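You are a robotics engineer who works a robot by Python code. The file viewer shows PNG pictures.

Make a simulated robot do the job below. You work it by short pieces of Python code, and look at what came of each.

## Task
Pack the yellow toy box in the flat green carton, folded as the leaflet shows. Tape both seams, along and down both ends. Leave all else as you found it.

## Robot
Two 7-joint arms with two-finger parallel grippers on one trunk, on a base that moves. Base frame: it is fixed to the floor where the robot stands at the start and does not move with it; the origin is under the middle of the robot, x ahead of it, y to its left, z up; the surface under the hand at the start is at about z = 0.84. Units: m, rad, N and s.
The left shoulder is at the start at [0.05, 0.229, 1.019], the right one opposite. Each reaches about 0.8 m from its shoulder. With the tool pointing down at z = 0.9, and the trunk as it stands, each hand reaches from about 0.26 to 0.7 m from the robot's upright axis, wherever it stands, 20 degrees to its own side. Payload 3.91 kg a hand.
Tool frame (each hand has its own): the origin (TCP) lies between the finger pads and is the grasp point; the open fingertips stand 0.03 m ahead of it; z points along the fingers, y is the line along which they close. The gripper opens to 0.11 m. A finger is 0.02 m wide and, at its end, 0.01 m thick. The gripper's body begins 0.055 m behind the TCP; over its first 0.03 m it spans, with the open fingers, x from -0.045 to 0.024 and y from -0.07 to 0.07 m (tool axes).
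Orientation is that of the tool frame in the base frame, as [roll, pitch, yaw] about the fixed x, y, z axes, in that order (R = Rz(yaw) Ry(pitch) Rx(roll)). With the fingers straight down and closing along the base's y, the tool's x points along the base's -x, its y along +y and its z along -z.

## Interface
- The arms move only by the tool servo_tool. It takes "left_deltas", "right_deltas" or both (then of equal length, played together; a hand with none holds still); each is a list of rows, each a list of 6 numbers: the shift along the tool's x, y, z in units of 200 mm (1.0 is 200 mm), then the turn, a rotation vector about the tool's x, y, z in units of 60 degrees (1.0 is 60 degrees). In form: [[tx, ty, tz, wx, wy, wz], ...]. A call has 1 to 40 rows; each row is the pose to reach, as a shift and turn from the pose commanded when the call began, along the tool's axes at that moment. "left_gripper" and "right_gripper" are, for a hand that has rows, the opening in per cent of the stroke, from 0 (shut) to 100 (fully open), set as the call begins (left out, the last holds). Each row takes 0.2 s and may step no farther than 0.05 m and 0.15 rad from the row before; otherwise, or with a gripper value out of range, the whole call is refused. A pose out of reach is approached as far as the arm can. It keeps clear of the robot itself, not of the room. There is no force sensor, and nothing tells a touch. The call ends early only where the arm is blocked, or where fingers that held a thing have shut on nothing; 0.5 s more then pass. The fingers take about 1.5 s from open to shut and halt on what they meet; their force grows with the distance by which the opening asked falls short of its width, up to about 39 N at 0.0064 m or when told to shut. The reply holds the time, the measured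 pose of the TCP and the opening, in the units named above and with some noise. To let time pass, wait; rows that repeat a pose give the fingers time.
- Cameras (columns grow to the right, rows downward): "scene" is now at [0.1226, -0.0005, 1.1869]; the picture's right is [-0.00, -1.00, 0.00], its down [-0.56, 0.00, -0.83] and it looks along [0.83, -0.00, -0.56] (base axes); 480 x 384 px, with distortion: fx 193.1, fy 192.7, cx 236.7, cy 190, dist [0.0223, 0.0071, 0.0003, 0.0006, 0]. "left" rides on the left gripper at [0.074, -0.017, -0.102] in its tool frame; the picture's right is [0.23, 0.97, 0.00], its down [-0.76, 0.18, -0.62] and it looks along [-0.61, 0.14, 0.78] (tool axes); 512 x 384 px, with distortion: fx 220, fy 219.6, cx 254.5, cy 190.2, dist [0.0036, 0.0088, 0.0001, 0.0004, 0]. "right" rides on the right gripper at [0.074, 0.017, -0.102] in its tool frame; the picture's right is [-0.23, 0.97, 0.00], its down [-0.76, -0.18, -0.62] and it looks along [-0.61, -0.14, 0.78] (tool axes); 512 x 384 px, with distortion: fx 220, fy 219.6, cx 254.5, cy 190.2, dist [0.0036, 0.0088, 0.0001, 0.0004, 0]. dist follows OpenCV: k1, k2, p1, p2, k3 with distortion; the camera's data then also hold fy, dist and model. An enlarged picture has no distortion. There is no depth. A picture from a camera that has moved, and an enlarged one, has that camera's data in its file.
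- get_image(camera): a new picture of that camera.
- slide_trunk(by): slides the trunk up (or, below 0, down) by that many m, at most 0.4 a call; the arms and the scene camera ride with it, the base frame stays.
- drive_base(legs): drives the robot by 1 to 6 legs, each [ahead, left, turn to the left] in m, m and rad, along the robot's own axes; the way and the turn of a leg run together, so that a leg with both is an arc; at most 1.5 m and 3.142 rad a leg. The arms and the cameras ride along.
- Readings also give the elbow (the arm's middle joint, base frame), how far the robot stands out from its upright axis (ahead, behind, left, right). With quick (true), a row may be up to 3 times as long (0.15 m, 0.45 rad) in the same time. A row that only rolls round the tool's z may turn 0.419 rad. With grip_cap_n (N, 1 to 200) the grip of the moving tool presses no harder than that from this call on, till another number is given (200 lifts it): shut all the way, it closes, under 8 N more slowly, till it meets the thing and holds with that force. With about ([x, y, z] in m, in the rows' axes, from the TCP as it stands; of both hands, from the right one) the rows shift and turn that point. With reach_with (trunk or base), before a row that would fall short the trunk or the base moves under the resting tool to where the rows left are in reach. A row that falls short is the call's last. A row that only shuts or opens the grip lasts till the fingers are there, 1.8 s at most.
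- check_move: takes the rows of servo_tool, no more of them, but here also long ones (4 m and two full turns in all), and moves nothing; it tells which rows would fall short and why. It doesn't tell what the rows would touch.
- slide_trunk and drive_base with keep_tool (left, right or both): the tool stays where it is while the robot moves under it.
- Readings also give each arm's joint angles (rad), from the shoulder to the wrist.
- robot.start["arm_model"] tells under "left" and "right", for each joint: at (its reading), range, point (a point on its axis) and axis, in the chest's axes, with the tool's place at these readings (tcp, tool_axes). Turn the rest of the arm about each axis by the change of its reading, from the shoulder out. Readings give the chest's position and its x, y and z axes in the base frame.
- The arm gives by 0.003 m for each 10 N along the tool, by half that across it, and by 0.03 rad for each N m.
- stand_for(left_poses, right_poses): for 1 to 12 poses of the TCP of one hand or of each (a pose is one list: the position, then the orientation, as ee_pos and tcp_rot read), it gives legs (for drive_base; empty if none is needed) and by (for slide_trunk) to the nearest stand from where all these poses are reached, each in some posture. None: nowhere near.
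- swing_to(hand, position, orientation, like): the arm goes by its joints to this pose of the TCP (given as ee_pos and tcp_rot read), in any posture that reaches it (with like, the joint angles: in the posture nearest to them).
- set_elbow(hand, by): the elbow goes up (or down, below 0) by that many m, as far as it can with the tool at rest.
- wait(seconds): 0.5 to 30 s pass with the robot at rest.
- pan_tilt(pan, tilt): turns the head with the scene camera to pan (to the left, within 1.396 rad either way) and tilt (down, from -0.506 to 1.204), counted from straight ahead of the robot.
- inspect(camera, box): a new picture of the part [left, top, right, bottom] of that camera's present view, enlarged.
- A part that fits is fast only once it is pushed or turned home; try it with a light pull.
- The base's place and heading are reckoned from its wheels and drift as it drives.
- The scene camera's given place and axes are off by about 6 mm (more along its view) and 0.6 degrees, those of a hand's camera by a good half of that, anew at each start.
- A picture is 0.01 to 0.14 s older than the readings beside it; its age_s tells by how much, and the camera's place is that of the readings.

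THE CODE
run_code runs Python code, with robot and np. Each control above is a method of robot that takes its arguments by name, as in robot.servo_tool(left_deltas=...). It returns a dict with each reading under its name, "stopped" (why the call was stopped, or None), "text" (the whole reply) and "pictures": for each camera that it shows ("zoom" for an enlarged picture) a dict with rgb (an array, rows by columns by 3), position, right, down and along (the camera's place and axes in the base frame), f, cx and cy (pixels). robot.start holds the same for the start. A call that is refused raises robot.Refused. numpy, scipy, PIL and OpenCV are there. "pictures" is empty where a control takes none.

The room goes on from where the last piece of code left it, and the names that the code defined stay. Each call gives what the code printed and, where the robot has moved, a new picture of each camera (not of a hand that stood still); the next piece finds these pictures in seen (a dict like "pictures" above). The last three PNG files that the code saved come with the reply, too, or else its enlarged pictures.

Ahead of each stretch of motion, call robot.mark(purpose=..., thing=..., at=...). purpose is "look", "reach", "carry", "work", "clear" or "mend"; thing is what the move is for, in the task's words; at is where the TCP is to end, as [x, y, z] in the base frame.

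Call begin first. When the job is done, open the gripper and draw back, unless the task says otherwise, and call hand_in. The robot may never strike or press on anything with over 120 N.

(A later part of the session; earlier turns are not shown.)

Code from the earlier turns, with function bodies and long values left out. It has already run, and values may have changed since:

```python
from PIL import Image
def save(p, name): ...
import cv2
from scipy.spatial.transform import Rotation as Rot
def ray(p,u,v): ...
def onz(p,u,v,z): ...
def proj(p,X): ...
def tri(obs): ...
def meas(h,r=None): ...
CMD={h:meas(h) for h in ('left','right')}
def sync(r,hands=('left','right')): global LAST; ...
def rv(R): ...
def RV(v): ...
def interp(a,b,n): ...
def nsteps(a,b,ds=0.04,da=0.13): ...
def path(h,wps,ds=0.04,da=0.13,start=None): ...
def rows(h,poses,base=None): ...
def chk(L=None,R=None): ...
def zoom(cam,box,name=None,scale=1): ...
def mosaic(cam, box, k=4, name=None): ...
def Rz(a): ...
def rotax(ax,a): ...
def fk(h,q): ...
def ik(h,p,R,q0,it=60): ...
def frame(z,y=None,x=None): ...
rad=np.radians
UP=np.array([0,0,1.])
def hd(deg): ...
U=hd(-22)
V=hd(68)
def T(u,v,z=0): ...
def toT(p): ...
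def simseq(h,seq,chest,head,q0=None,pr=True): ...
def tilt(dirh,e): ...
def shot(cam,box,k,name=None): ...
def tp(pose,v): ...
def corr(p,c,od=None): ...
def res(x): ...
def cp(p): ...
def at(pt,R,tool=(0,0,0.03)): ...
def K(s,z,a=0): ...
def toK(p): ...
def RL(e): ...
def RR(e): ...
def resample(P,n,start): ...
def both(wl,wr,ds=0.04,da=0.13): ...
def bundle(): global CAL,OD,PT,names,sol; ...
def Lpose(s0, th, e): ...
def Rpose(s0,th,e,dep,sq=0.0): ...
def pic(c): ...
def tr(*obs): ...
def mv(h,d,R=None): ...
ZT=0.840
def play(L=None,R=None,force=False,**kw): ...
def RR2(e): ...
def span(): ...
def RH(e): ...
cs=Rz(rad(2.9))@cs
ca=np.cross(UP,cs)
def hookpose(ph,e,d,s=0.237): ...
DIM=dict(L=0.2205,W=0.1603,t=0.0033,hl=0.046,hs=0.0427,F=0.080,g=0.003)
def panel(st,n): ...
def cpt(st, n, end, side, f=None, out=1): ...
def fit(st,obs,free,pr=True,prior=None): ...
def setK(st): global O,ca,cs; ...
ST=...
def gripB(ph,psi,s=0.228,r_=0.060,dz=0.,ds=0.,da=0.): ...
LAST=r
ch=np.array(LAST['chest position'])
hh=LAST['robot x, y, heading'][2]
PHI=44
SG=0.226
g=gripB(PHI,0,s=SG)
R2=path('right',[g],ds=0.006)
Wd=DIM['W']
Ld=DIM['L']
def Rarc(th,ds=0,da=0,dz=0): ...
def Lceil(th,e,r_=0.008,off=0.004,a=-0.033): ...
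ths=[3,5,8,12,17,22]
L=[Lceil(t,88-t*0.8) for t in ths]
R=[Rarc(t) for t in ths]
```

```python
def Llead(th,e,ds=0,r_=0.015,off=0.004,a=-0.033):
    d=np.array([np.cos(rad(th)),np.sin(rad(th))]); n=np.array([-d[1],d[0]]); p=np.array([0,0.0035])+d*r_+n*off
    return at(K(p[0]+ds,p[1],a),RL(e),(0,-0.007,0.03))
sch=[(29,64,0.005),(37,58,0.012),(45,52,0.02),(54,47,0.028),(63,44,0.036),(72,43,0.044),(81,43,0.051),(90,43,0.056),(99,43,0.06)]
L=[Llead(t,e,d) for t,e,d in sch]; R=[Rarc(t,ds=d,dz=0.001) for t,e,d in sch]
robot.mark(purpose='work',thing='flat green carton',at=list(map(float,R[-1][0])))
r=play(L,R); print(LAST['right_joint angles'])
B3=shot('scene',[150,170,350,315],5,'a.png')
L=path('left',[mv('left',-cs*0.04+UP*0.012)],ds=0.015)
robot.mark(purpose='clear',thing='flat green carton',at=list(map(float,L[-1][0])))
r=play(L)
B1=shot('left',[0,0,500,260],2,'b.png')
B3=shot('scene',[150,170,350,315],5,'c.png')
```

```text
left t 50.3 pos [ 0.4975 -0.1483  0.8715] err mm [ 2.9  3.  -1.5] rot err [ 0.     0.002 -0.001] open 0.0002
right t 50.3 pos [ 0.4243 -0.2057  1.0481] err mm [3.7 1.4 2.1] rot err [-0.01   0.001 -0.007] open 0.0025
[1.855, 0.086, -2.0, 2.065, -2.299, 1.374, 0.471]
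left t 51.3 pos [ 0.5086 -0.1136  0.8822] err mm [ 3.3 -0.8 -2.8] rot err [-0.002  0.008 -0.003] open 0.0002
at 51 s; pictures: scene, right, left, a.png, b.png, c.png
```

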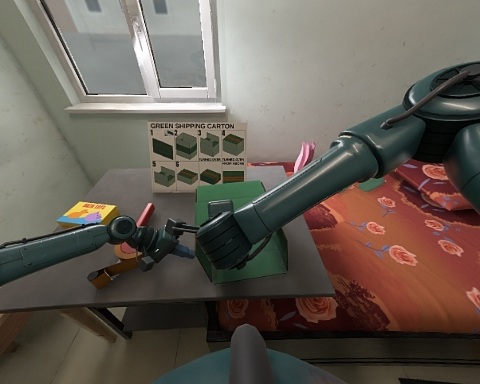

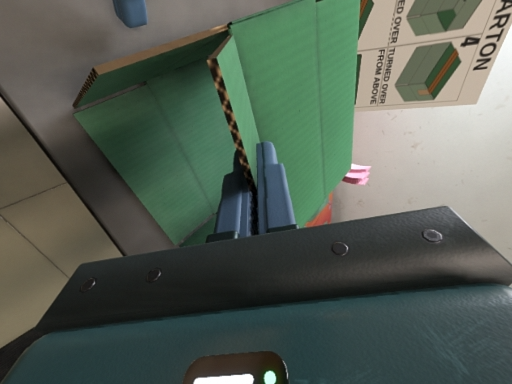

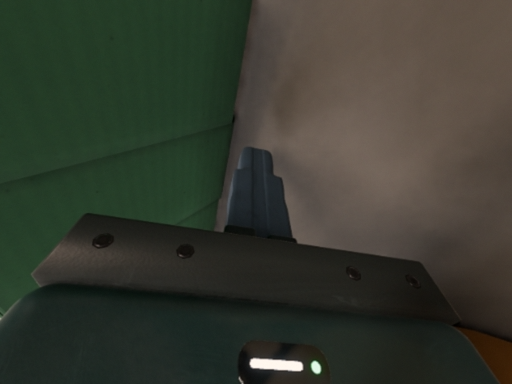

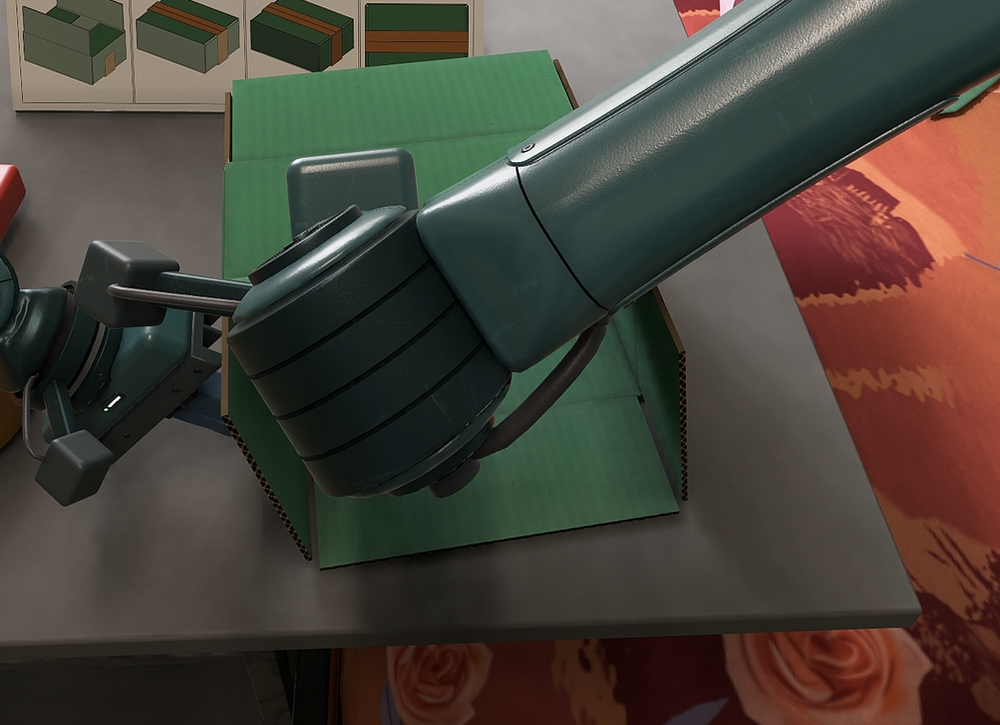

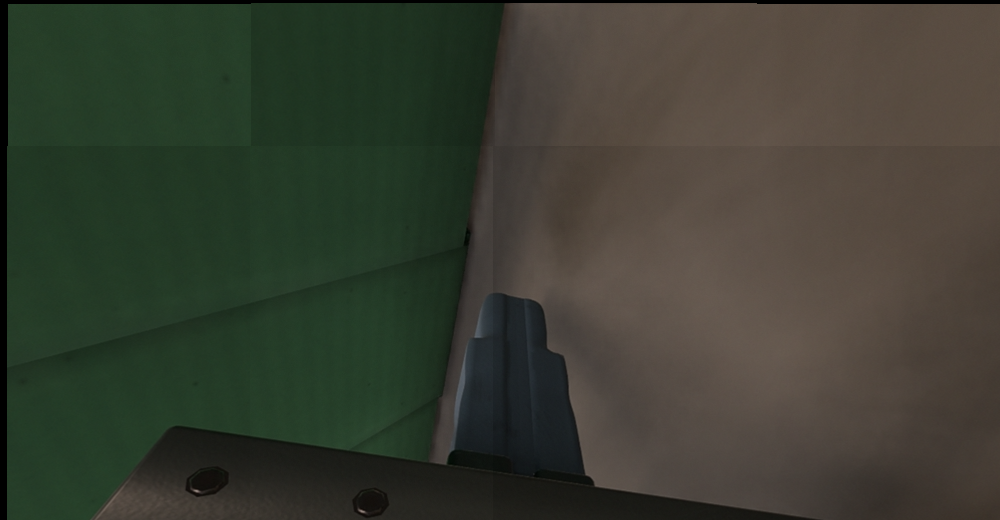

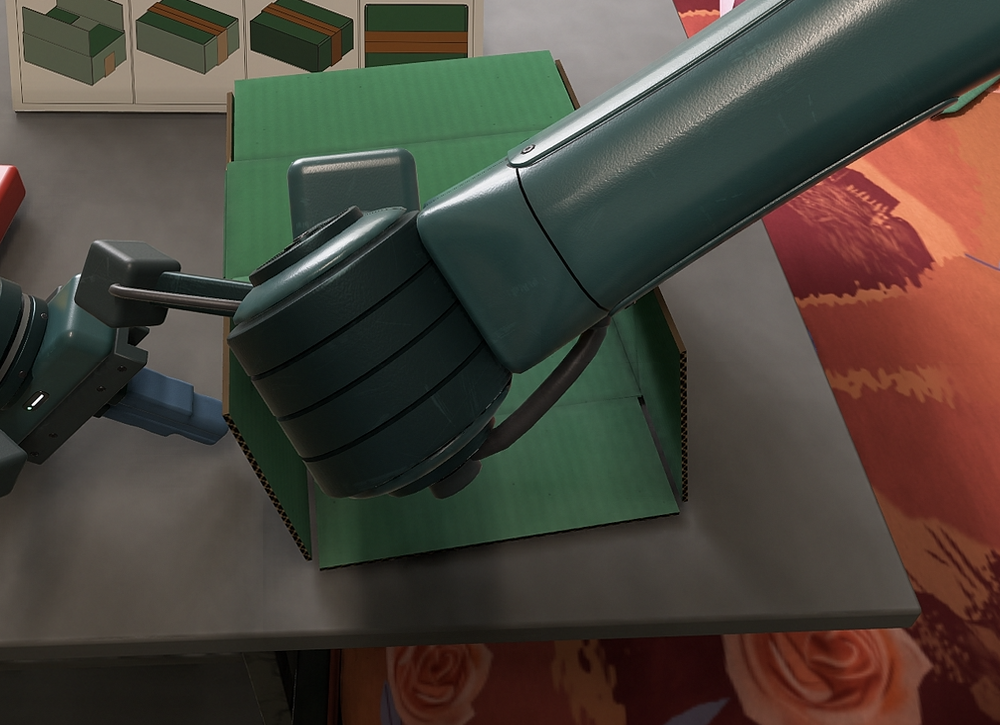

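```python
def boxpts(lo,hi,step=0.008):
    ax=[np.linspace(l,h,max(2,int(np.ceil((h-l)/step))+1)) for l,h in zip(lo,hi)]
    P=np.stack(np.meshgrid(*ax,indexing='ij'),-1).reshape(-1,3)
    return P[((np.abs(P-lo)<1e-9)|(np.abs(P-hi)<1e-9)).any(1)]
def sph(c,r_,n=200):
    i=np.arange(n)+0.5; z=1-2*i/n; a=np.pi*(1+5**.5)*i
    return np.array(c)+r_*np.stack([np.sqrt(1-z*z)*np.cos(a),np.sqrt(1-z*z)*np.sin(a),z],1)
def handpts(h,g):
    f=lambda P: np.vstack([P,P*[1,-1,1]])
    return dict(tip=f(boxpts([-.01,g/2,.008],[.01,g/2+.009,.03],.005)),shank=f(boxpts([-.01,g/2,-.055],[.01,g/2+.015,.008])),body=boxpts([-.04,-.066,-.10],[.025,.066,-.055]),
      neck=sph([0,0,-.125],.04),cam=sph([.085,-.02 if h=='left' else .02,-.116],.027),wrist=sph([0,0,-.19],.062,400))
def rects(st):
    out={}
    for n in 'ABCD':
        out[n]=(cpt(st,n,0,'n',None,.5),cpt(st,n,1,'n',None,.5),cpt(st,n,0,'f',None,.5))
        for s in 'nf': out[n+s]=(cpt(st,n,0,s,0,.5),cpt(st,n,1,s,0,.5),cpt(st,n,0,s,1,.5))
    return out
def drect(P,rc):
    o,a,b=rc; e1=a-o;e2=b-o
    q=P-o; return np.linalg.norm(q-np.outer(np.clip(q@e1/(e1@e1),0,1),e1)-np.outer(np.clip(q@e2/(e2@e2),0,1),e2),axis=1).min()-0.0017
from scipy.spatial import cKDTree
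def world(h,pose,g): return {k:pose[0]+v@pose[1].T for k,v in handpts(h,g).items()}
def clear(st=None,L=None,R=None,lg=0,rg=0,lim=0.012,extra=None):
    out=[]; Wp={}
    for h,p,g_ in (('left',L,lg),('right',R,rg)):
        if p is None: continue
        Wp[h]=world(h,p,g_)
        if extra and h in extra: Wp[h].update(extra[h])
        for k,P in Wp[h].items():
            if P[:,2].min()-ZT<lim: out.append((h[0]+k,'table',round((P[:,2].min()-ZT)*1000)))
            if st:
                for n,rc in rects(st).items():
                    d=drect(P,rc)
                    if d<lim: out.append((h[0]+k,n,round(d*1000)))
    if len(Wp)==2:
        for k,P in Wp['left'].items():
            tr_=cKDTree(P)
            for k2,P2 in Wp['right'].items():
                d=tr_.query(P2,distance_upper_bound=0.1)[0].min()
                if d<lim*1.7: out.append(('l'+k,'r'+k2,round(d*1000)))
    return out
def overlay(p,st,name,pts=()):
    im=p['rgb'].copy(); q=cp(p)
    if st:
        for n,(o,a,b) in rects(st).items():
            X=np.array([o,a,a+b-o,b])
            if ((X-q['position'])@q['along']).min()>0.01: cv2.polylines(im,[np.round(proj(q,X)).astype(np.int32)],True,(255,255,0),1,cv2.LINE_AA)
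    for X in pts: cv2.circle(im,tuple(int(round(x)) for x in proj(q,X)[0]),3,(255,0,255),1,cv2.LINE_AA)
    Image.fromarray(im).save(name)
def stand(C,mdeg,z,**kw):
    m=hd(-22+mdeg); t=np.cross(m,UP)
    Rm=np.stack([-m,-UP,t],1)
    return dict(p=np.array([C[0],C[1],ZT+z])+m*Ld/2-t*Wd/2,R=Rm,th=90.,**kw),m,t
sr=pic('right')
ST.update(th=99,Bn=-44,p=K(0.06,0.0035))
ST=fit(ST,[(B3,320,567,('D',1,'n',1,0)),(B3,680,511,('D',0,'n',1,0)),(B3,235,81,('B',0,'f',1)),(B3,548,50,('B',1,'f',1)),(B3,687,351,('C',0,'n',1)),(B3,687,501,('C',1,'n',1)),(B3,223,416,('A',1,'n',1)),(B3,307,560,('A',0,'n',1)),(sr,217,58,('B',0,'n',1)),(sr,75,110,('D',1,'n',1,0)),(sr,93,67,('A',1,'n',1))],['th','Bn'])
print(toK(ST['p']))
ch=np.array(LAST['chest position']); hh=LAST['robot x, y, heading'][2]
for md,Cv in [(45,-0.07),(38,-0.07)]:
    C=T(0.55,Cv); s_,m,t=stand(C,md,0.126)
    Rr=s_['R']@np.stack([cs,ca,UP],1).T
    g=(C+UP*0.172+t*(Wd/2+0.002)+m*(Ld/2-0.066)+(t*np.sin(rad(44))+UP*np.cos(rad(44)))*0.06,Rr@RH(44))
    g2=(C+UP*0.172+t*(Wd/2+0.002)+m*(Ld/2-0.066)+(t*np.sin(rad(22))+UP*np.cos(rad(22)))*0.06,Rr@RH(22))
    simseq('right',[('stand44',)+g,('stand22',)+g2,('C',)+at(C-0.115*m+UP*0.23,frame(tilt(m,70),x=V)),('B',)+at(C+0.11*t+UP*0.23,frame(tilt(-t,55),x=m)),('hold',)+at(C+UP*0.175,frame(-UP,x=m)),('hold2',)+at(C+0.055*t+UP*0.175,frame(tilt(-t,55),x=m))],ch,hh)
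```

```text
res [0.4 1.8 0.2 1.  0.8 1.2 1.8 0.2 0.1 1.2 0.6]
{'th': np.float64(99.5534), 'Bn': np.float64(-45.0527)} p [ 0.5269 -0.1933  0.8416] rpy [   0.4917    0.0768 -105.0235]
[0.0587 0.0016 0.0095]
right stand44      q [ 1.51 -0.08 -1.47  0.1  -1.02  1.9  -0.52] err 0.056/0.056 margin 0.07/0.07 elbow [ 0.4  -0.25  0.38] wrist [ 0.7  -0.23  0.36]
right stand22      q [ 1.58 -0.21 -1.57  0.05 -1.24  1.77 -0.52] err 0.012/0.038 margin 0.01/0.01 elbow [ 0.4  -0.21  0.4 ] wrist [ 0.69 -0.17  0.41]
right C            q [ 0.88 -0.4  -1.69  0.03 -1.6   1.58 -3.  ] err 0.699/0.699 margin 0.00/0.00 elbow [ 0.31 -0.16  0.22] wrist [ 0.53 -0.05  0.04]
right B            q [ 1.56  0.05 -1.37  0.33 -1.21  1.91 -0.42] err 0.015/0.649 margin 0.10/0.00 elbow [ 0.4  -0.29  0.4 ] wrist [ 0.7  -0.24  0.41]
right hold         q [ 1.68  0.16 -1.75  1.33 -1.42  1.44  0.33] err 0.000/0.000 margin 0.56/0.35 elbow [ 0.4  -0.33  0.43] wrist [ 0.55 -0.07  0.39]
right hold2        q [ 1.51  0.13 -1.61  0.63 -0.99  1.68 -0.3 ] err 0.000/0.000 margin 0.32/0.32 elbow [ 0.4  -0.32  0.38] wrist [ 0.68 -0.2   0.36]
right stand44      q [ 1.51 -0.08 -1.43  0.03 -1.04  1.89 -0.48] err 0.038/0.038 margin 0.00/0.00 elbow [ 0.4  -0.25  0.38] wrist [ 0.7  -0.25  0.36]
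right stand22      q [ 1.58 -0.05 -1.55  0.33 -1.22  1.7  -0.29] err 0.000/0.019 margin 0.29/0.25 elbow [ 0.4  -0.26  0.4 ] wrist [ 0.69 -0.18  0.4 ]
right C            q [ 1.71  0.7  -1.59  2.15 -1.68  1.32 -0.15] err 0.000/0.000 margin 0.36/0.36 elbow [ 0.34 -0.48  0.43] wrist [ 0.4  -0.19  0.44]
right B            q [ 1.6   0.15 -1.61  0.48 -0.95  1.79 -0.3 ] err 0.000/0.000 margin 0.22/0.22 elbow [ 0.4  -0.32  0.41] wrist [ 0.7  -0.26  0.41]
right hold         q [ 1.68  0.16 -1.75  1.33 -1.42  1.44  0.45] err 0.000/0.000 margin 0.56/0.44 elbow [ 0.4  -0.33  0.43] wrist [ 0.55 -0.07  0.39]
right hold2        q [ 1.5   0.25 -1.58  0.83 -1.    1.58 -0.13] err 0.000/0.000 margin 0.43/0.43 elbow [ 0.4  -0.35  0.38] wrist [ 0.66 -0.21  0.36]
at 51 s; pictures: none, as the robot has not moved
```

```python
Lr=at(T(0.54,0.17,0.2),frame(tilt(-V,65),x=-U))
L=path('left',[mv('left',-cs*0.03+UP*0.045),Lr])
R=[Rarc(99,ds=0.06,dz=0.0)]+[Rarc(t,ds=0.06,dz=-0.001) for t in (104,110,115,119)]
print(clear(None,L[4],R[-1],lim=0.03))
robot.mark(purpose='work',thing='flat green carton',at=list(map(float,R[-1][0])))
r=play(L,R)
B3=shot('scene',[150,170,350,315],5,'a.png')
RK=np.stack([cs,ca,UP],1)
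gl=np.array([SG-Wd-Ld/2,-0.046,Wd/2+0.002])   # crease point under the grip, from the carton's centre
def carry(Cc,pitch,yaw,bend):
    Rc=Rz(rad(yaw))@RK@RV([-rad(pitch),0,0])
    Rh=Rc@RK.T@RH(bend)
    return (Cc+Rc@gl-Rh[:,2]*0.06,Rh)
C0=K(0.059+Ld/2,0.0835,0.008); print(toT(C0)); MD=35; CC=T(0.535,-0.07)
YAW=(-22+MD-180)-np.degrees(np.arctan2(cs[1],cs[0])); print(YAW)
R=path('right',[Rarc(108,ds=0.06,dz=0.003),Rarc(96,ds=0.06,dz=0.01),carry(C0+UP*0.055,20,YAW*0.1,28),carry((C0*[1,1,0]+CC*[1,1,0])/2+UP*(ZT+0.18),50,YAW*0.45,24)])
robot.mark(purpose='carry',thing='green carton',at=list(map(float,carry(CC+UP*0.126,90,YAW,24)[0])))
r=play(R=R); print(LAST['right_joint angles'])
B1=shot('left',[0,0,500,260],2,'b.png')
B3=shot('scene',[150,130,350,315],4,'c.png')
```

```text
[]
left t 53.6 pos [ 0.5708 -0.0324  1.065 ] err mm [ 1.7  0.5 -2.2] rot err [-0.003  0.003 -0.006] open 0.0002
right t 53.6 pos [ 0.4392 -0.1575  1.0279] err mm [ 4.4 -1.1  2. ] rot err [-0.013 -0.003 -0.01 ] open 0.0025
[ 0.5718 -0.0919  0.0835]
-61.374756822208255
right t 56.9 pos [ 0.5304 -0.2627  1.1665] err mm [ 4.9 -1.3  0.8] rot err [-0.006  0.005 -0.012] open 0.0025
[1.906, 0.01, -1.709, 1.161, -1.491, 1.567, -0.094]
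at 57 s; pictures: scene, right, left, a.png, b.png, c.png
```

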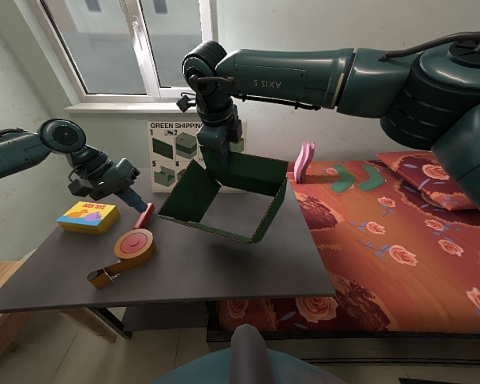

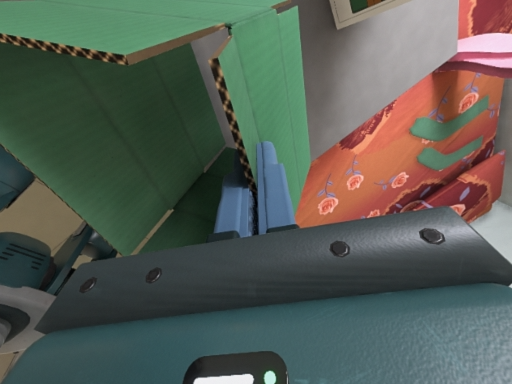

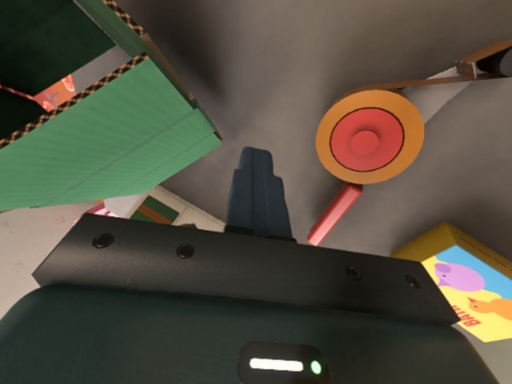

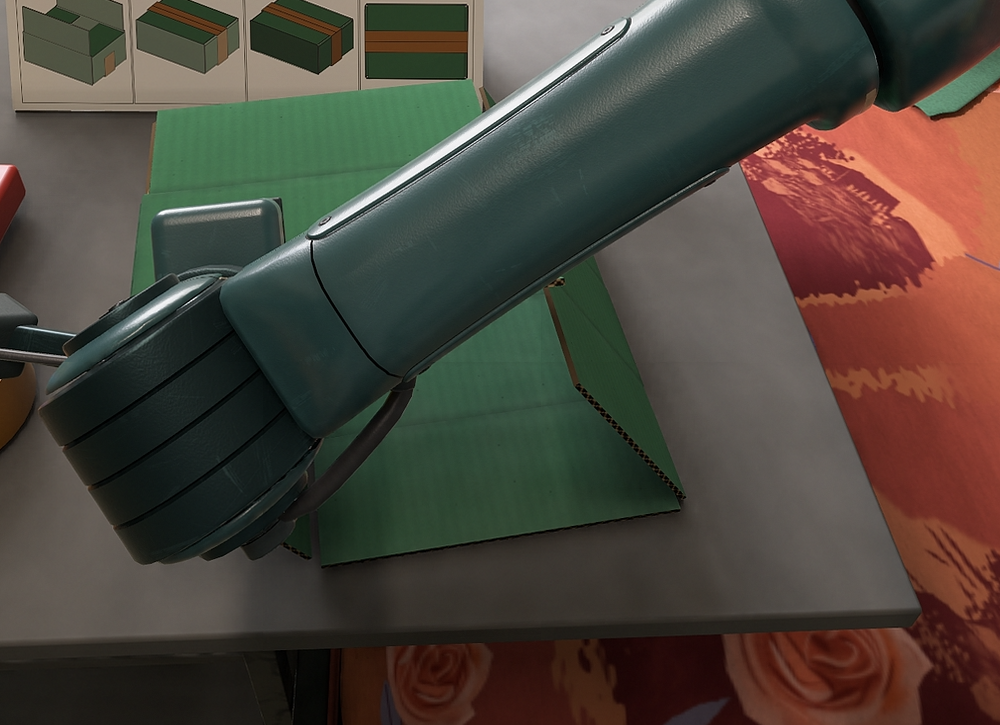

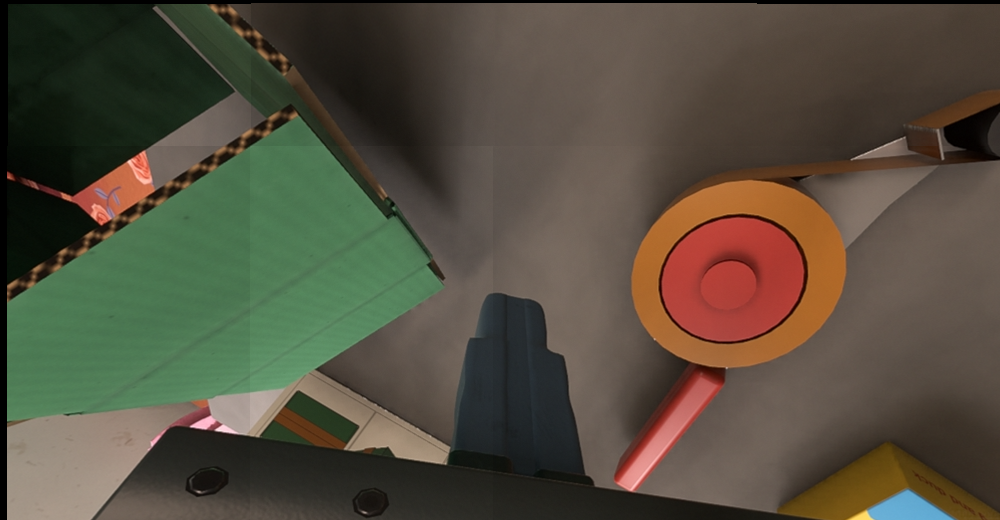

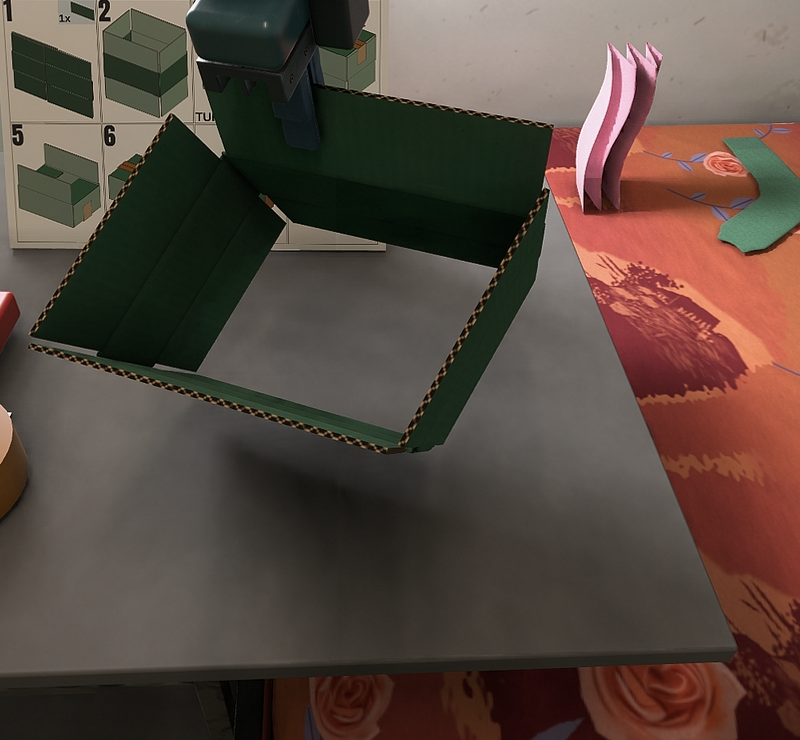

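```python
sr=pic('right')
Rc=Rz(rad(YAW*0.45))@RK@RV([-rad(50),0,0]); Cc=(C0*[1,1,0]+CC*[1,1,0])/2+UP*(ZT+0.18)
ST.update(th=85,Bn=-20,R=Rc,p=Cc-Rc@np.array([Ld/2,0,Wd/2]))
ST=fit(ST,[(B3,30,345,('D',1,'n',1,.5)),(B3,392,450,('D',0,'n',1,.5)),(B3,402,446,('C',1,'n',1,.5)),(B3,546,189,('C',0,'n',1,.5)),(B3,554,127,('B',1,'n',1,.5)),(B3,171,115,('A',1,'n',1,.5)),(B3,33,335,('A',0,'n',1,.5)),(B3,196,371,('A',0,'f',1,0)),(B3,286,221,('A',1,'f',1,0)),
 (B1,301,116,('A',0,'n',1)),(B1,443,285,('A',0,'f',1)),(B1,387,218,('A',0,'n',0)),(sr,217,57,('B',0,'n',1)),(sr,124,56,('A',1,'n',1)),(sr,297,6,('B',0,'f',1))],['th','Bn'])
print('planned rpy',np.degrees(Rot.from_matrix(Rc).as_euler('xyz')))
overlay(B3,ST,'a.png')
```

```text
res [3.4 2.4 0.3 1.7 1.2 1.4 3.6 2.6 2.7 1.1 1.3 2.3 1.  0.9 2.5]
{'th': np.float64(74.0172), 'Bn': np.float64(-21.9711)} p [ 0.5508 -0.1279  0.9703] rpy [ -51.945    -0.3113 -133.2415]
planned rpy [ -50.       -0.     -133.2439]
at 57 s; pictures: a.png
```

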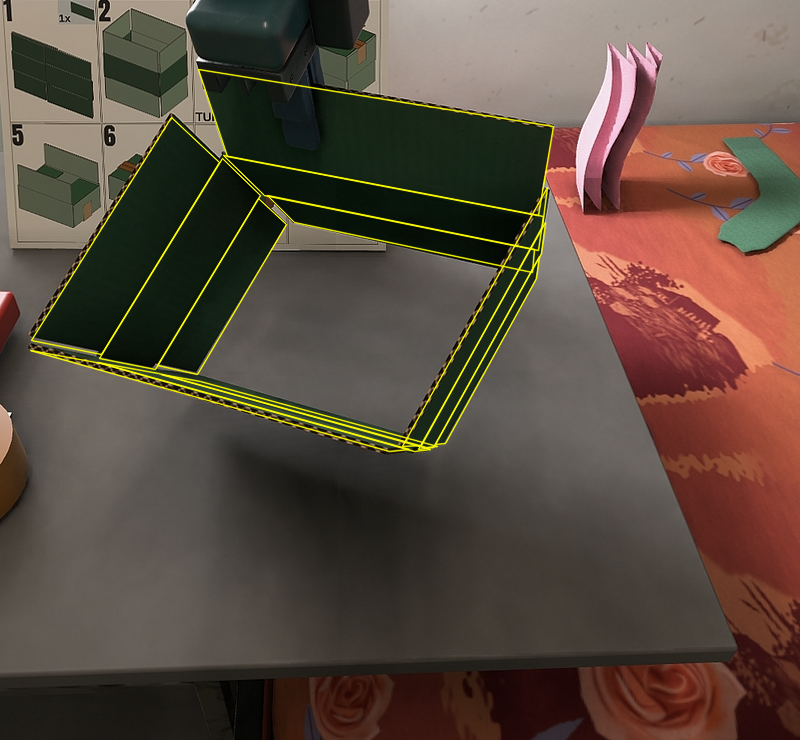

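```python
S_,m,t=stand(CC,MD,0.126+0.012,Bn=-23)
H1=CC+m*Ld/2+t*Wd/2
def sheared(th):
    s=dict(S_); s['th']=th; s['p']=S_['p']+Wd*(m*np.cos(rad(th))+t*(1-np.sin(rad(th)))); return s
def Lpush(th,yaw,off,e=32,r_=0.138,z=0.16):
    d=-t*np.sin(rad(th))+m*np.cos(rad(th)); n=m*np.sin(rad(th))+t*np.cos(rad(th))
    dirh=Rz(rad(-yaw))@(-V)
    return at(H1+d*r_+n*off+UP*z,frame(tilt(dirh,e),x=np.cross(dirh,UP)))
Rst=carry(CC+UP*0.138,90,YAW,23)
sch=[(74,12,0.025),(80,12,0.012),(90,11,0.012),(100,9,0.011),(110,7,0.010),(120,4,0.009),(129,2,0.007),(136,2,0.006),(141,2,0.004)]
for th,y,o in sch: print(th,clear(sheared(th),Lpush(th,y,o),None,lim=0.015))
L,R=both([at(T(0.62,0.12,0.185),frame(tilt(Rz(rad(-8))@-V,42),x=-U)),Lpush(*sch[0])],[carry(CC+UP*0.165,78,YAW*0.85,23),Rst])
print(chk(L+[Lpush(*x) for x in sch],R+[Rst]*len(sch)))
r=play(L,R)
B1=shot('left',[0,0,500,260],2,'b.png')
B3=shot('scene',[150,130,350,315],4)
overlay(B3,sheared(74),'c.png')
```

```text
74 [('ltip', 'A', 10)]
80 [('ltip', 'A', -1), ('ltip', 'An', 7), ('ltip', 'D', 13), ('lshank', 'A', 8), ('lshank', 'An', 7), ('lshank', 'D', 13), ('lshank', 'Dn', 15)]
90 [('ltip', 'A', -1), ('ltip', 'An', 8), ('ltip', 'D', 14), ('lshank', 'A', 10), ('lshank', 'An', 9), ('lshank', 'D', 14)]
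100 [('ltip', 'A', -1), ('ltip', 'An', 8), ('ltip', 'D', 14), ('lshank', 'A', 11), ('lshank', 'An', 10), ('lshank', 'D', 15)]
110 [('ltip', 'A', -1), ('ltip', 'An', 8), ('ltip', 'D', 14), ('lshank', 'A', 12), ('lshank', 'An', 11)]
120 [('ltip', 'A', -1), ('ltip', 'An', 9), ('ltip', 'D', 14), ('lshank', 'A', 12), ('lshank', 'An', 12)]
129 [('ltip', 'A', -1), ('ltip', 'An', 8), ('ltip', 'D', 13), ('lshank', 'A', 12), ('lshank', 'An', 11)]
136 [('ltip', 'A', -2), ('ltip', 'An', 8), ('ltip', 'D', 12), ('lshank', 'A', 12), ('lshank', 'An', 12)]
141 [('ltip', 'A', -2), ('ltip', 'An', 8), ('ltip', 'D', 12), ('lshank', 'A', 11), ('lshank', 'An', 11)]
every row is in reach
left t 59.6 pos [ 0.643  -0.1623  1.0153] err mm [ 1.3 -1.3 -0.6] rot err [-0.005  0.004 -0.001] open 0.0002
right t 59.6 pos [ 0.5405 -0.3588  1.0798] err mm [ 3.5 -0.6  0.6] rot err [-0.007  0.009 -0.013] open 0.0025
at 60 s; pictures: scene, right, left, b.png, c.png
```

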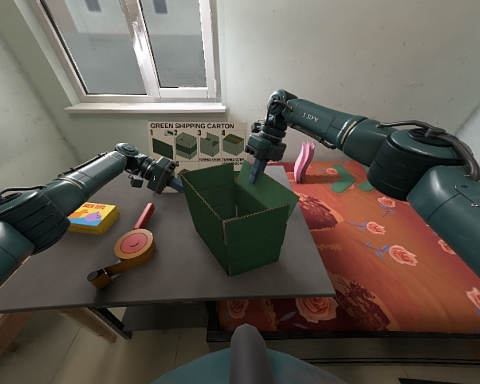

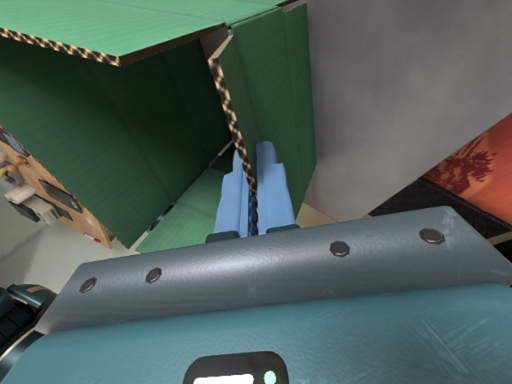

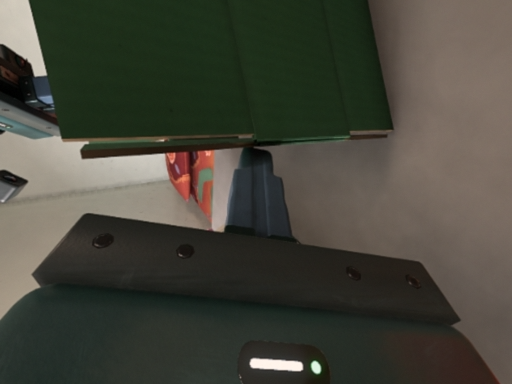

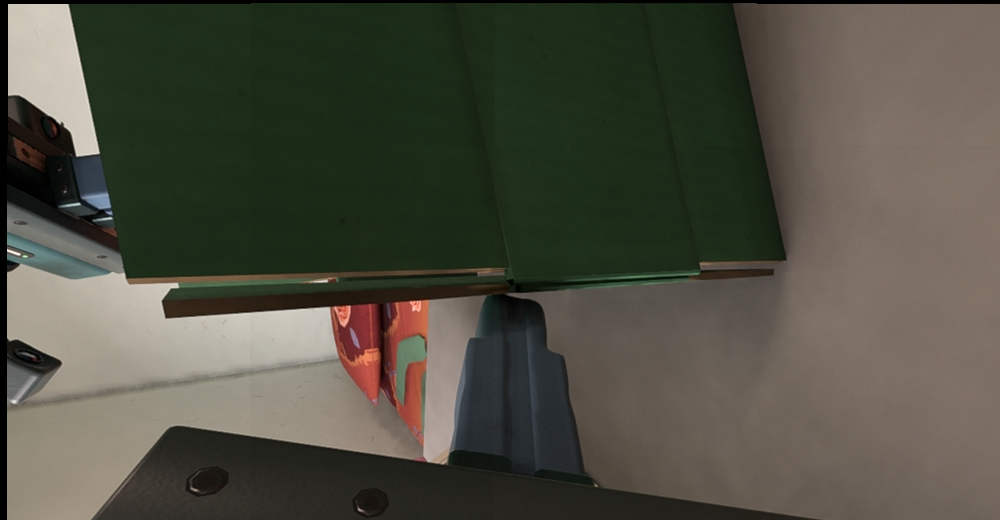

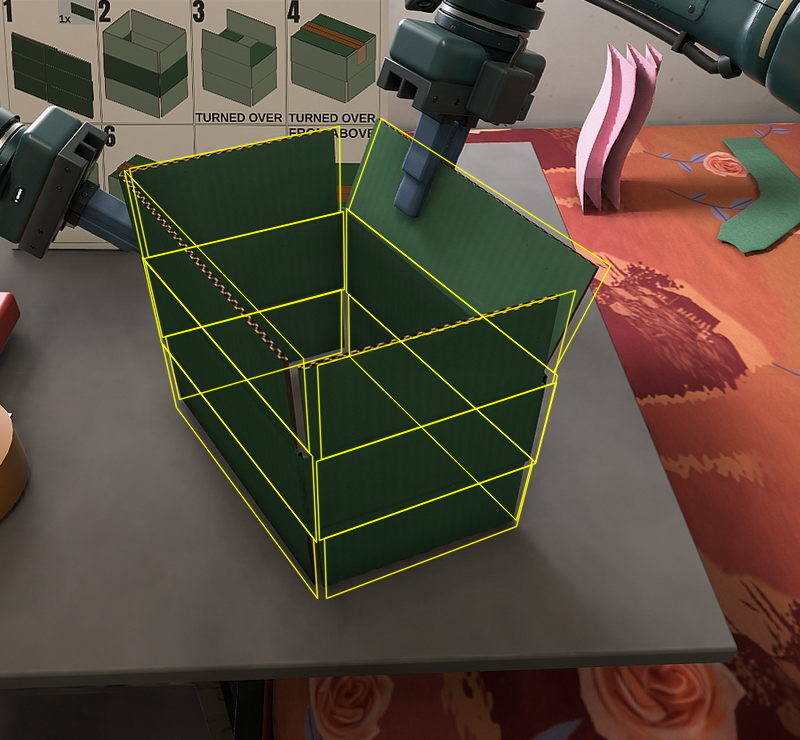

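```python
S1_=fit(sheared(74),[(B3,120,170,('D',1,'n',1,.5)),(B3,287,361,('D',0,'n',1,.5)),(B3,302,367,('C',1,'n',1,.5)),(B3,561,294,('C',0,'n',1,.5)),(B3,597,267,('B',1,'n',1,.5)),(B3,333,129,('A',1,'n',1,.5)),(B3,327,587,('C',1,'f',1)),(B3,517,520,('C',0,'f',1)),(B1,126,277,('A',0,'n',1)),(B1,785,261,('A',0,'f',1)),(B1,166,318,('D',1,'n',1)),(B1,700,270,('A',0,'f'))],['th','Bn'])
print('plan',np.degrees(Rot.from_matrix(S_['R']).as_euler('xyz')))
H1=(cpt(S1_,'A',1,'n',None,0))*[1,1,0]+UP*ZT; print(H1-(CC+m*Ld/2+t*Wd/2))
L=[Lpush(*x) for x in sch[1:]]
robot.mark(purpose='work',thing='green carton',at=list(map(float,L[-1][0])))
r=play(L); print(LAST['right_opening'])
B4=shot('scene',[150,130,350,315],4,'a.png')
L=[Lpush(*x) for x in [(129,2,0.008),(115,5,0.011),(101,8,0.013),(90,8,0.017),(84,6,0.024)]]
robot.mark(purpose='clear',thing='green carton',at=list(map(float,L[-1][0])))
r=play(L)
B1=shot('left',[0,0,500,260],2,'b.png')
B3=shot('scene',[150,130,350,315],4,'c.png')
```

```text
res [ 7.2  1.1  0.2  1.2  0.2  4.2  6.2  5.  94.8  0.2 39.4  0.8]
{'th': np.float64(72.599), 'Bn': np.float64(-24.5612)} p [ 0.6136 -0.1598  0.9617] rpy [ -88.4916   -1.3133 -167.4428]
plan [ -90.    0. -167.]
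[0.0059 0.0004 0.    ]
left t 61.6 pos [ 0.4932 -0.2254  1.0141] err mm [ 4.   5.5 -1.8] rot err [ 0.006 -0.001  0.   ] open 0.0002
0.003
left t 63.1 pos [ 0.6237 -0.1537  1.0142] err mm [ 3.6  2.2 -1.7] rot err [-0.003  0.005 -0.003] open 0.0002
at 63 s; pictures: scene, left, a.png, b.png, c.png
```

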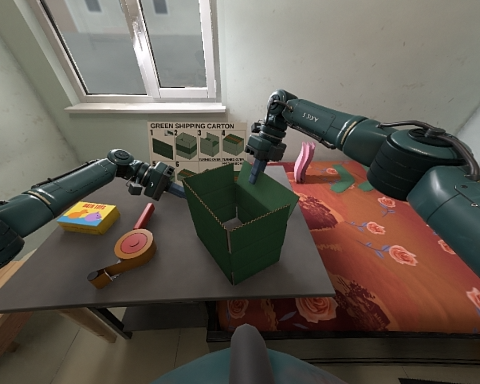

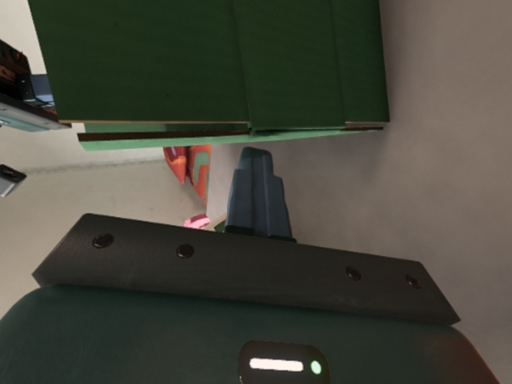

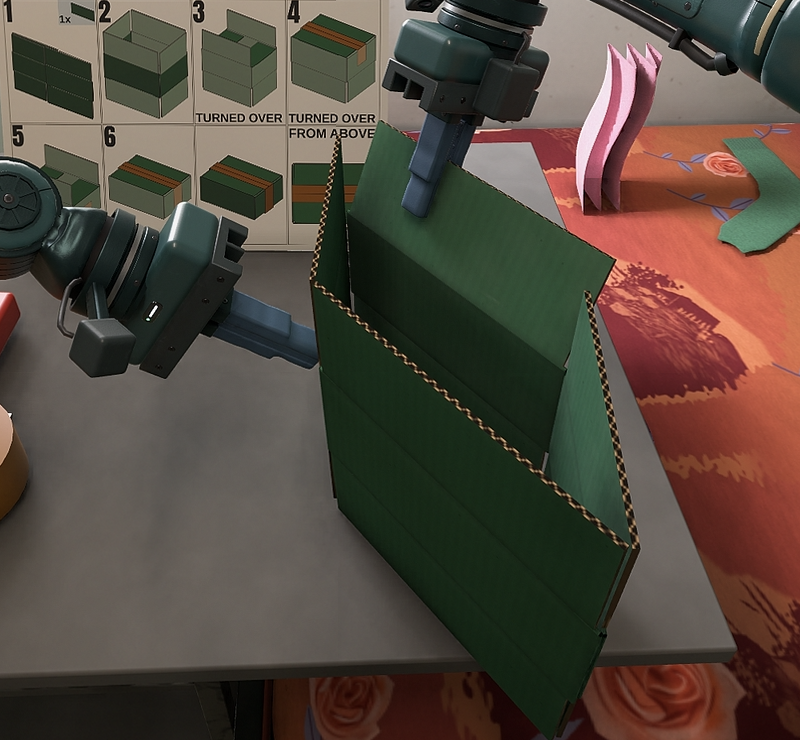

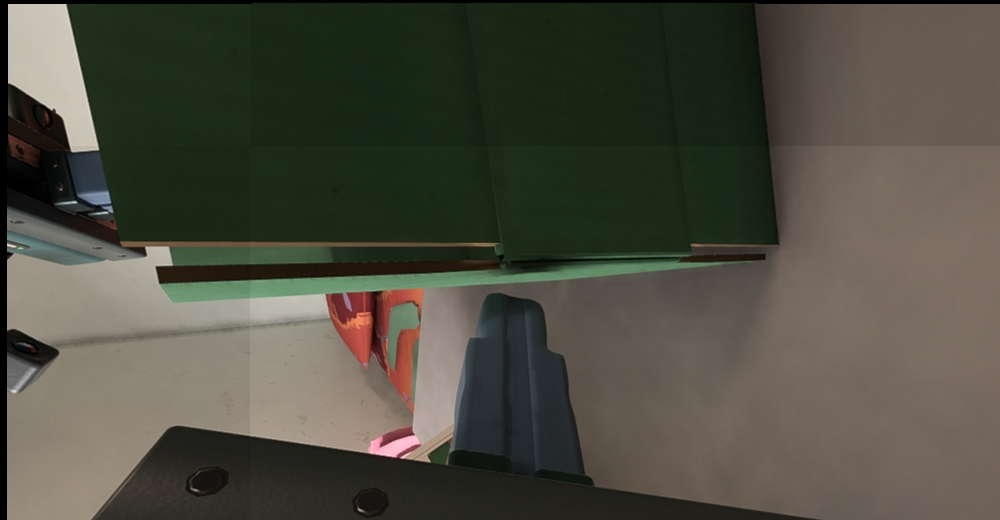

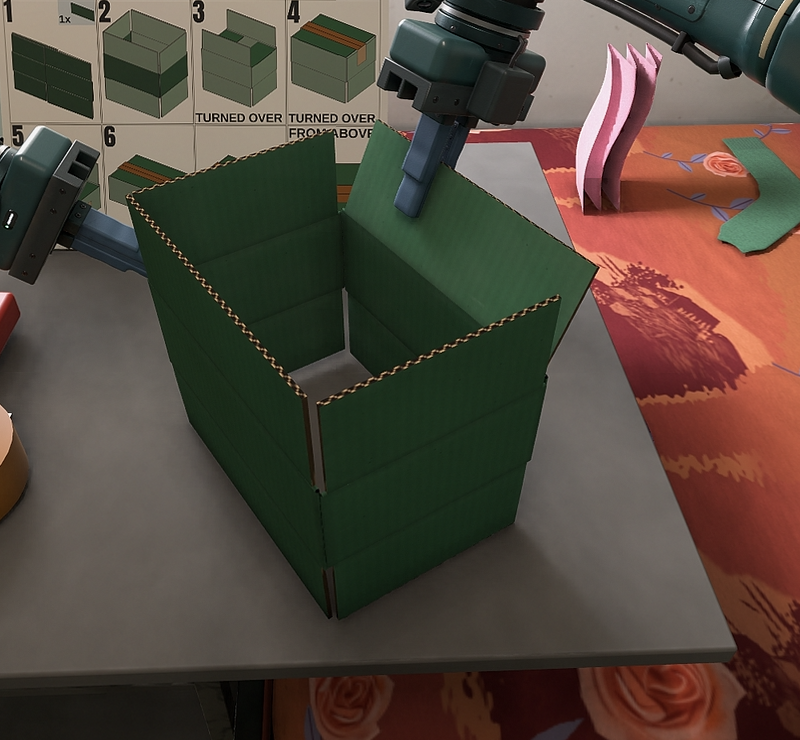

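```python
s4=fit(sheared(138),[(B4,316,283,('D',1,'n',1,.5)),(B4,627,546,('D',0,'n',1,.5)),(B4,637,548,('C',1,'n',1,.5)),(B4,588,291,('C',0,'n',1,.5)),(B4,614,260,('B',1,'n',1,.5)),(B4,338,133,('A',1,'n',1,.5)),(B4,338,508,('D',1,'f',1)),(B4,379,121,('B',0,'n',1,.5))],['th','Bn'])
S1_=fit(sheared(86),[(B3,127,199,('D',1,'n',1,.5)),(B3,304,397,('D',0,'n',1,.5)),(B3,319,404,('C',1,'n',1,.5)),(B3,559,296,('C',0,'n',1,.5)),(B3,598,267,('B',1,'n',1,.5)),(B3,332,131,('A',1,'n',1,.5)),(B3,338,618,('C',1,'f',1)),(B3,514,522,('C',0,'f',1)),(B3,190,423,('D',1,'f',1)),(B1,120,241,('A',0,'n',1)),(B1,779,244,('A',0,'f',1))][:9],['th','Bn'])
print([toT(cpt(S1_,n,e,'f',1)) for n in 'BD' for e in (0,1)])
```

```text
res [0.3 1.  0.8 0.9 0.3 1.1 0.2 0.4]
{'th': np.float64(135.1246), 'Bn': np.float64(-23.8622)} p [ 0.4593 -0.246   0.9662] rpy [ -86.5277    0.0271 -164.6676]
res [1.2 0.3 0.5 0.5 0.7 0.5 1.3 0.9 1.2]
{'th': np.float64(81.5472), 'Bn': np.float64(-26.9108)} p [ 0.5935 -0.1613  0.9636] rpy [ -87.6186    0.0425 -167.6763]
[array([ 0.6831, -0.0803,  0.0044]), array([ 0.506 , -0.2013,  0.0043]), array([ 0.432 , -0.0512, -0.0026]), array([ 0.6092,  0.0698, -0.0025])]
at 63 s; pictures: none, as the robot has not moved
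```

```python
Rst=carry(CC+UP*0.144,90,YAW,25.5)
L=[Lpush(*x,z=0.166) for x in [(87,9,0.013),(100,9,0.011),(114,6,0.010),(128,2,0.007),(140,1,0.004),(150,0,0.003),(156,0,0.003)]]
print(clear(sheared(156),L[-1],Rst,lim=0.015))
robot.mark(purpose='work',thing='green carton',at=list(map(float,L[-1][0])))
r=play(L,[Rst])
B4=shot('scene',[150,130,350,315],4,'a.png')
L=[Lpush(*x,z=0.166) for x in [(143,0,0.005),(129,2,0.008),(115,5,0.011),(102,8,0.013),(93,8,0.017),(88,6,0.024)]]
robot.mark(purpose='clear',thing='green carton',at=list(map(float,L[-1][0])))
r=play(L)
B3=shot('scene',[150,130,350,315],4,'c.png')
```

```text
[('ltip', 'A', -1), ('ltip', 'An', 2), ('lshank', 'A', 13), ('lshank', 'An', 9), ('rtip', 'Bn', -2), ('rshank', 'Bn', -2)]
left t 65.0 pos [ 0.4733 -0.2577  1.0188] err mm [-2.5  7.6 -3.1] rot err [ 0.018  0.01  -0.017] open 0.0002
right t 65.0 pos [ 0.5412 -0.3753  1.0881] err mm [  3.7 -14.8   3.9] rot err [-0.074  0.     0.004] open 0.0088
left t 66.8 pos [ 0.6118 -0.1547  1.0194] err mm [ 1.5  1.  -2.5] rot err [-0.004  0.002 -0.004] open 0.0002
at 67 s; pictures: scene, right, left, a.png, c.png
```

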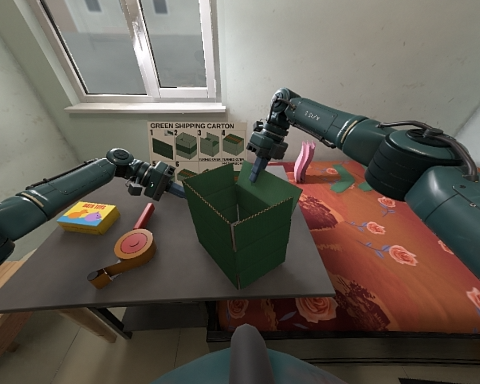

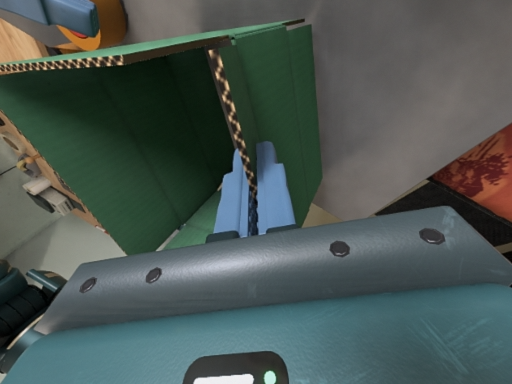

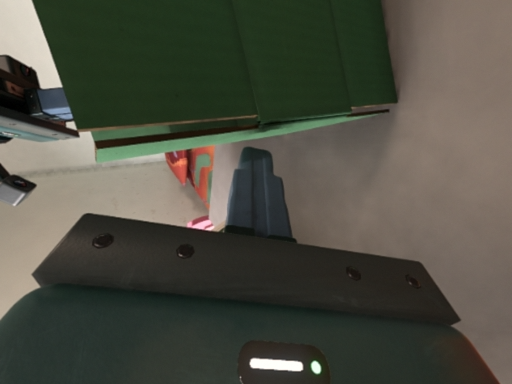

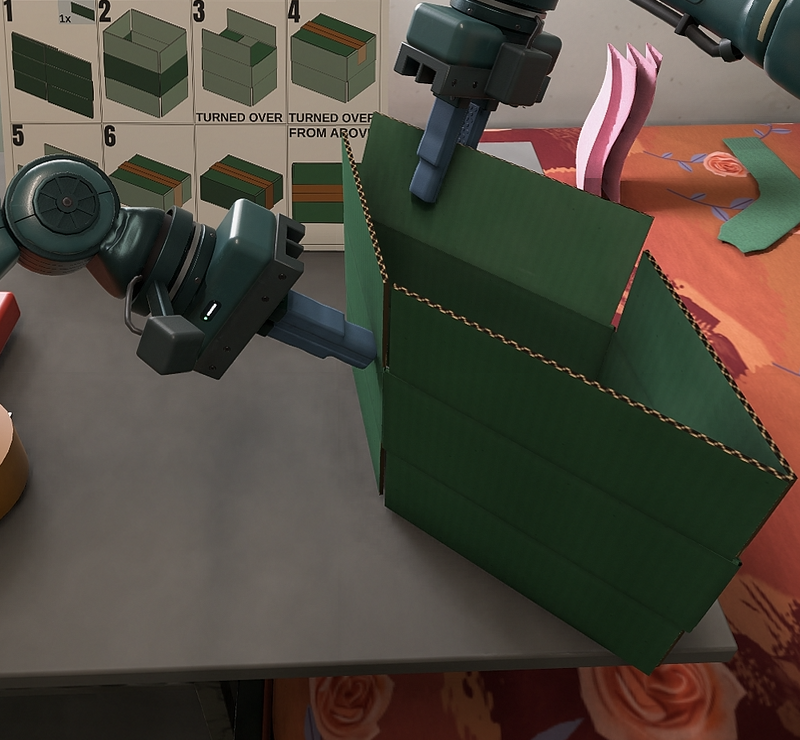

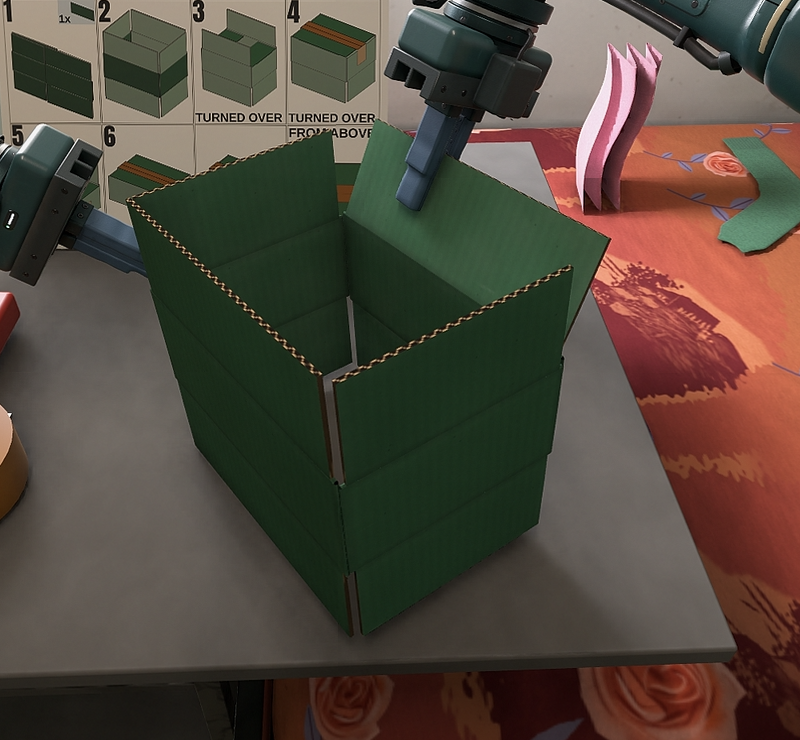

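```python
s4=fit(sheared(138),[(B4,395,287,('D',1,'n',1,.5)),(B4,789,478,('D',0,'n',1,.5)),(B4,646,252,('C',0,'n',1,.5)),(B4,654,217,('B',1,'n',1,.5)),(B4,343,133,('A',1,'n',1,.5)),(B4,386,279,('A',0,'n',1,.5)),(B4,385,505,('D',1,'f',1)),(B4,375,112,('B',0,'n',1,.5)),(B4,651,675,('D',0,'f',1))],['th','Bn'])
S1_=fit(sheared(86),[(B3,126,202,('D',1,'n',1,.5)),(B3,321,374,('D',0,'n',1,.5)),(B3,334,382,('C',1,'n',1,.5)),(B3,571,265,('C',0,'n',1,.5)),(B3,610,238,('B',1,'n',1,.5)),(B3,330,131,('A',1,'n',1,.5)),(B3,362,633,('C',1,'f',1)),(B3,537,523,('C',0,'f',1)),(B3,196,443,('D',1,'f',1)),(B3,377,119,('B',0,'n',1,.5))],['th','Bn'])
print([toT(cpt(S1_,n,e,'f',1)) for n in 'BD' for e in (0,1)]); print(LAST['text'])
```

```text
res [1.4 0.5 1.9 0.4 0.6 2.  0.4 0.7 0.4]
{'th': np.float64(135.1052), 'Bn': np.float64(-24.5749)} p [ 0.4386 -0.281   0.9707] rpy [ -86.3871    1.4264 -149.625 ]
res [1.7 1.1 0.8 0.4 0.8 0.9 1.1 1.1 0.9 0.8]
{'th': np.float64(82.1388), 'Bn': np.float64(-28.144)} p [ 0.5756 -0.16    0.9674] rpy [ -88.6489   -4.2797 -165.468 ]
[array([ 0.6647, -0.0858,  0.0074]), array([ 0.4928, -0.2131,  0.0234]), array([ 0.4114, -0.067 ,  0.0179]), array([0.5833, 0.0604, 0.0019])]
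time: 66.8
left_ee_pos: [0.6118, -0.1547, 1.0194]
left_tcp_rot: [-2.125, 0.0, 2.649]
left_opening: 0.0002
left_joint angles: [1.196, 0.649, -1.244, 1.016, 2.288, -1.316, 0.066]
left_elbow: [0.456, 0.1753, 1.1503]
right_ee_pos: [0.5391, -0.3619, 1.0849]
right_tcp_rot: [-2.7, 0.006, 0.213]
right_opening: 0.0027
right_joint angles: [1.593, 0.101, -1.548, 0.576, -1.141, 1.672, -0.122]
right_elbow: [0.2585, -0.4417, 1.2446]
left joints allow a turn about the tool's z of: [3.142, -3.142]
trunk travel left (down, up): [-0.459, 0.044]
robot x, y, heading: [0.029, -0.0666, -0.415]
stands out: [0.71, 0.295, 0.467, 0.301]
chest position: [0.026, -0.0737, 1.2386]
chest axes: [[0.9145, -0.4046, -0.0001], [0.4046, 0.9145, 0.0001], [0.0001, -0.0002, 1.0]]
head pan, tilt: [-0.002, 0.681]
at 67 s; pictures: none, as the robot has not moved
```

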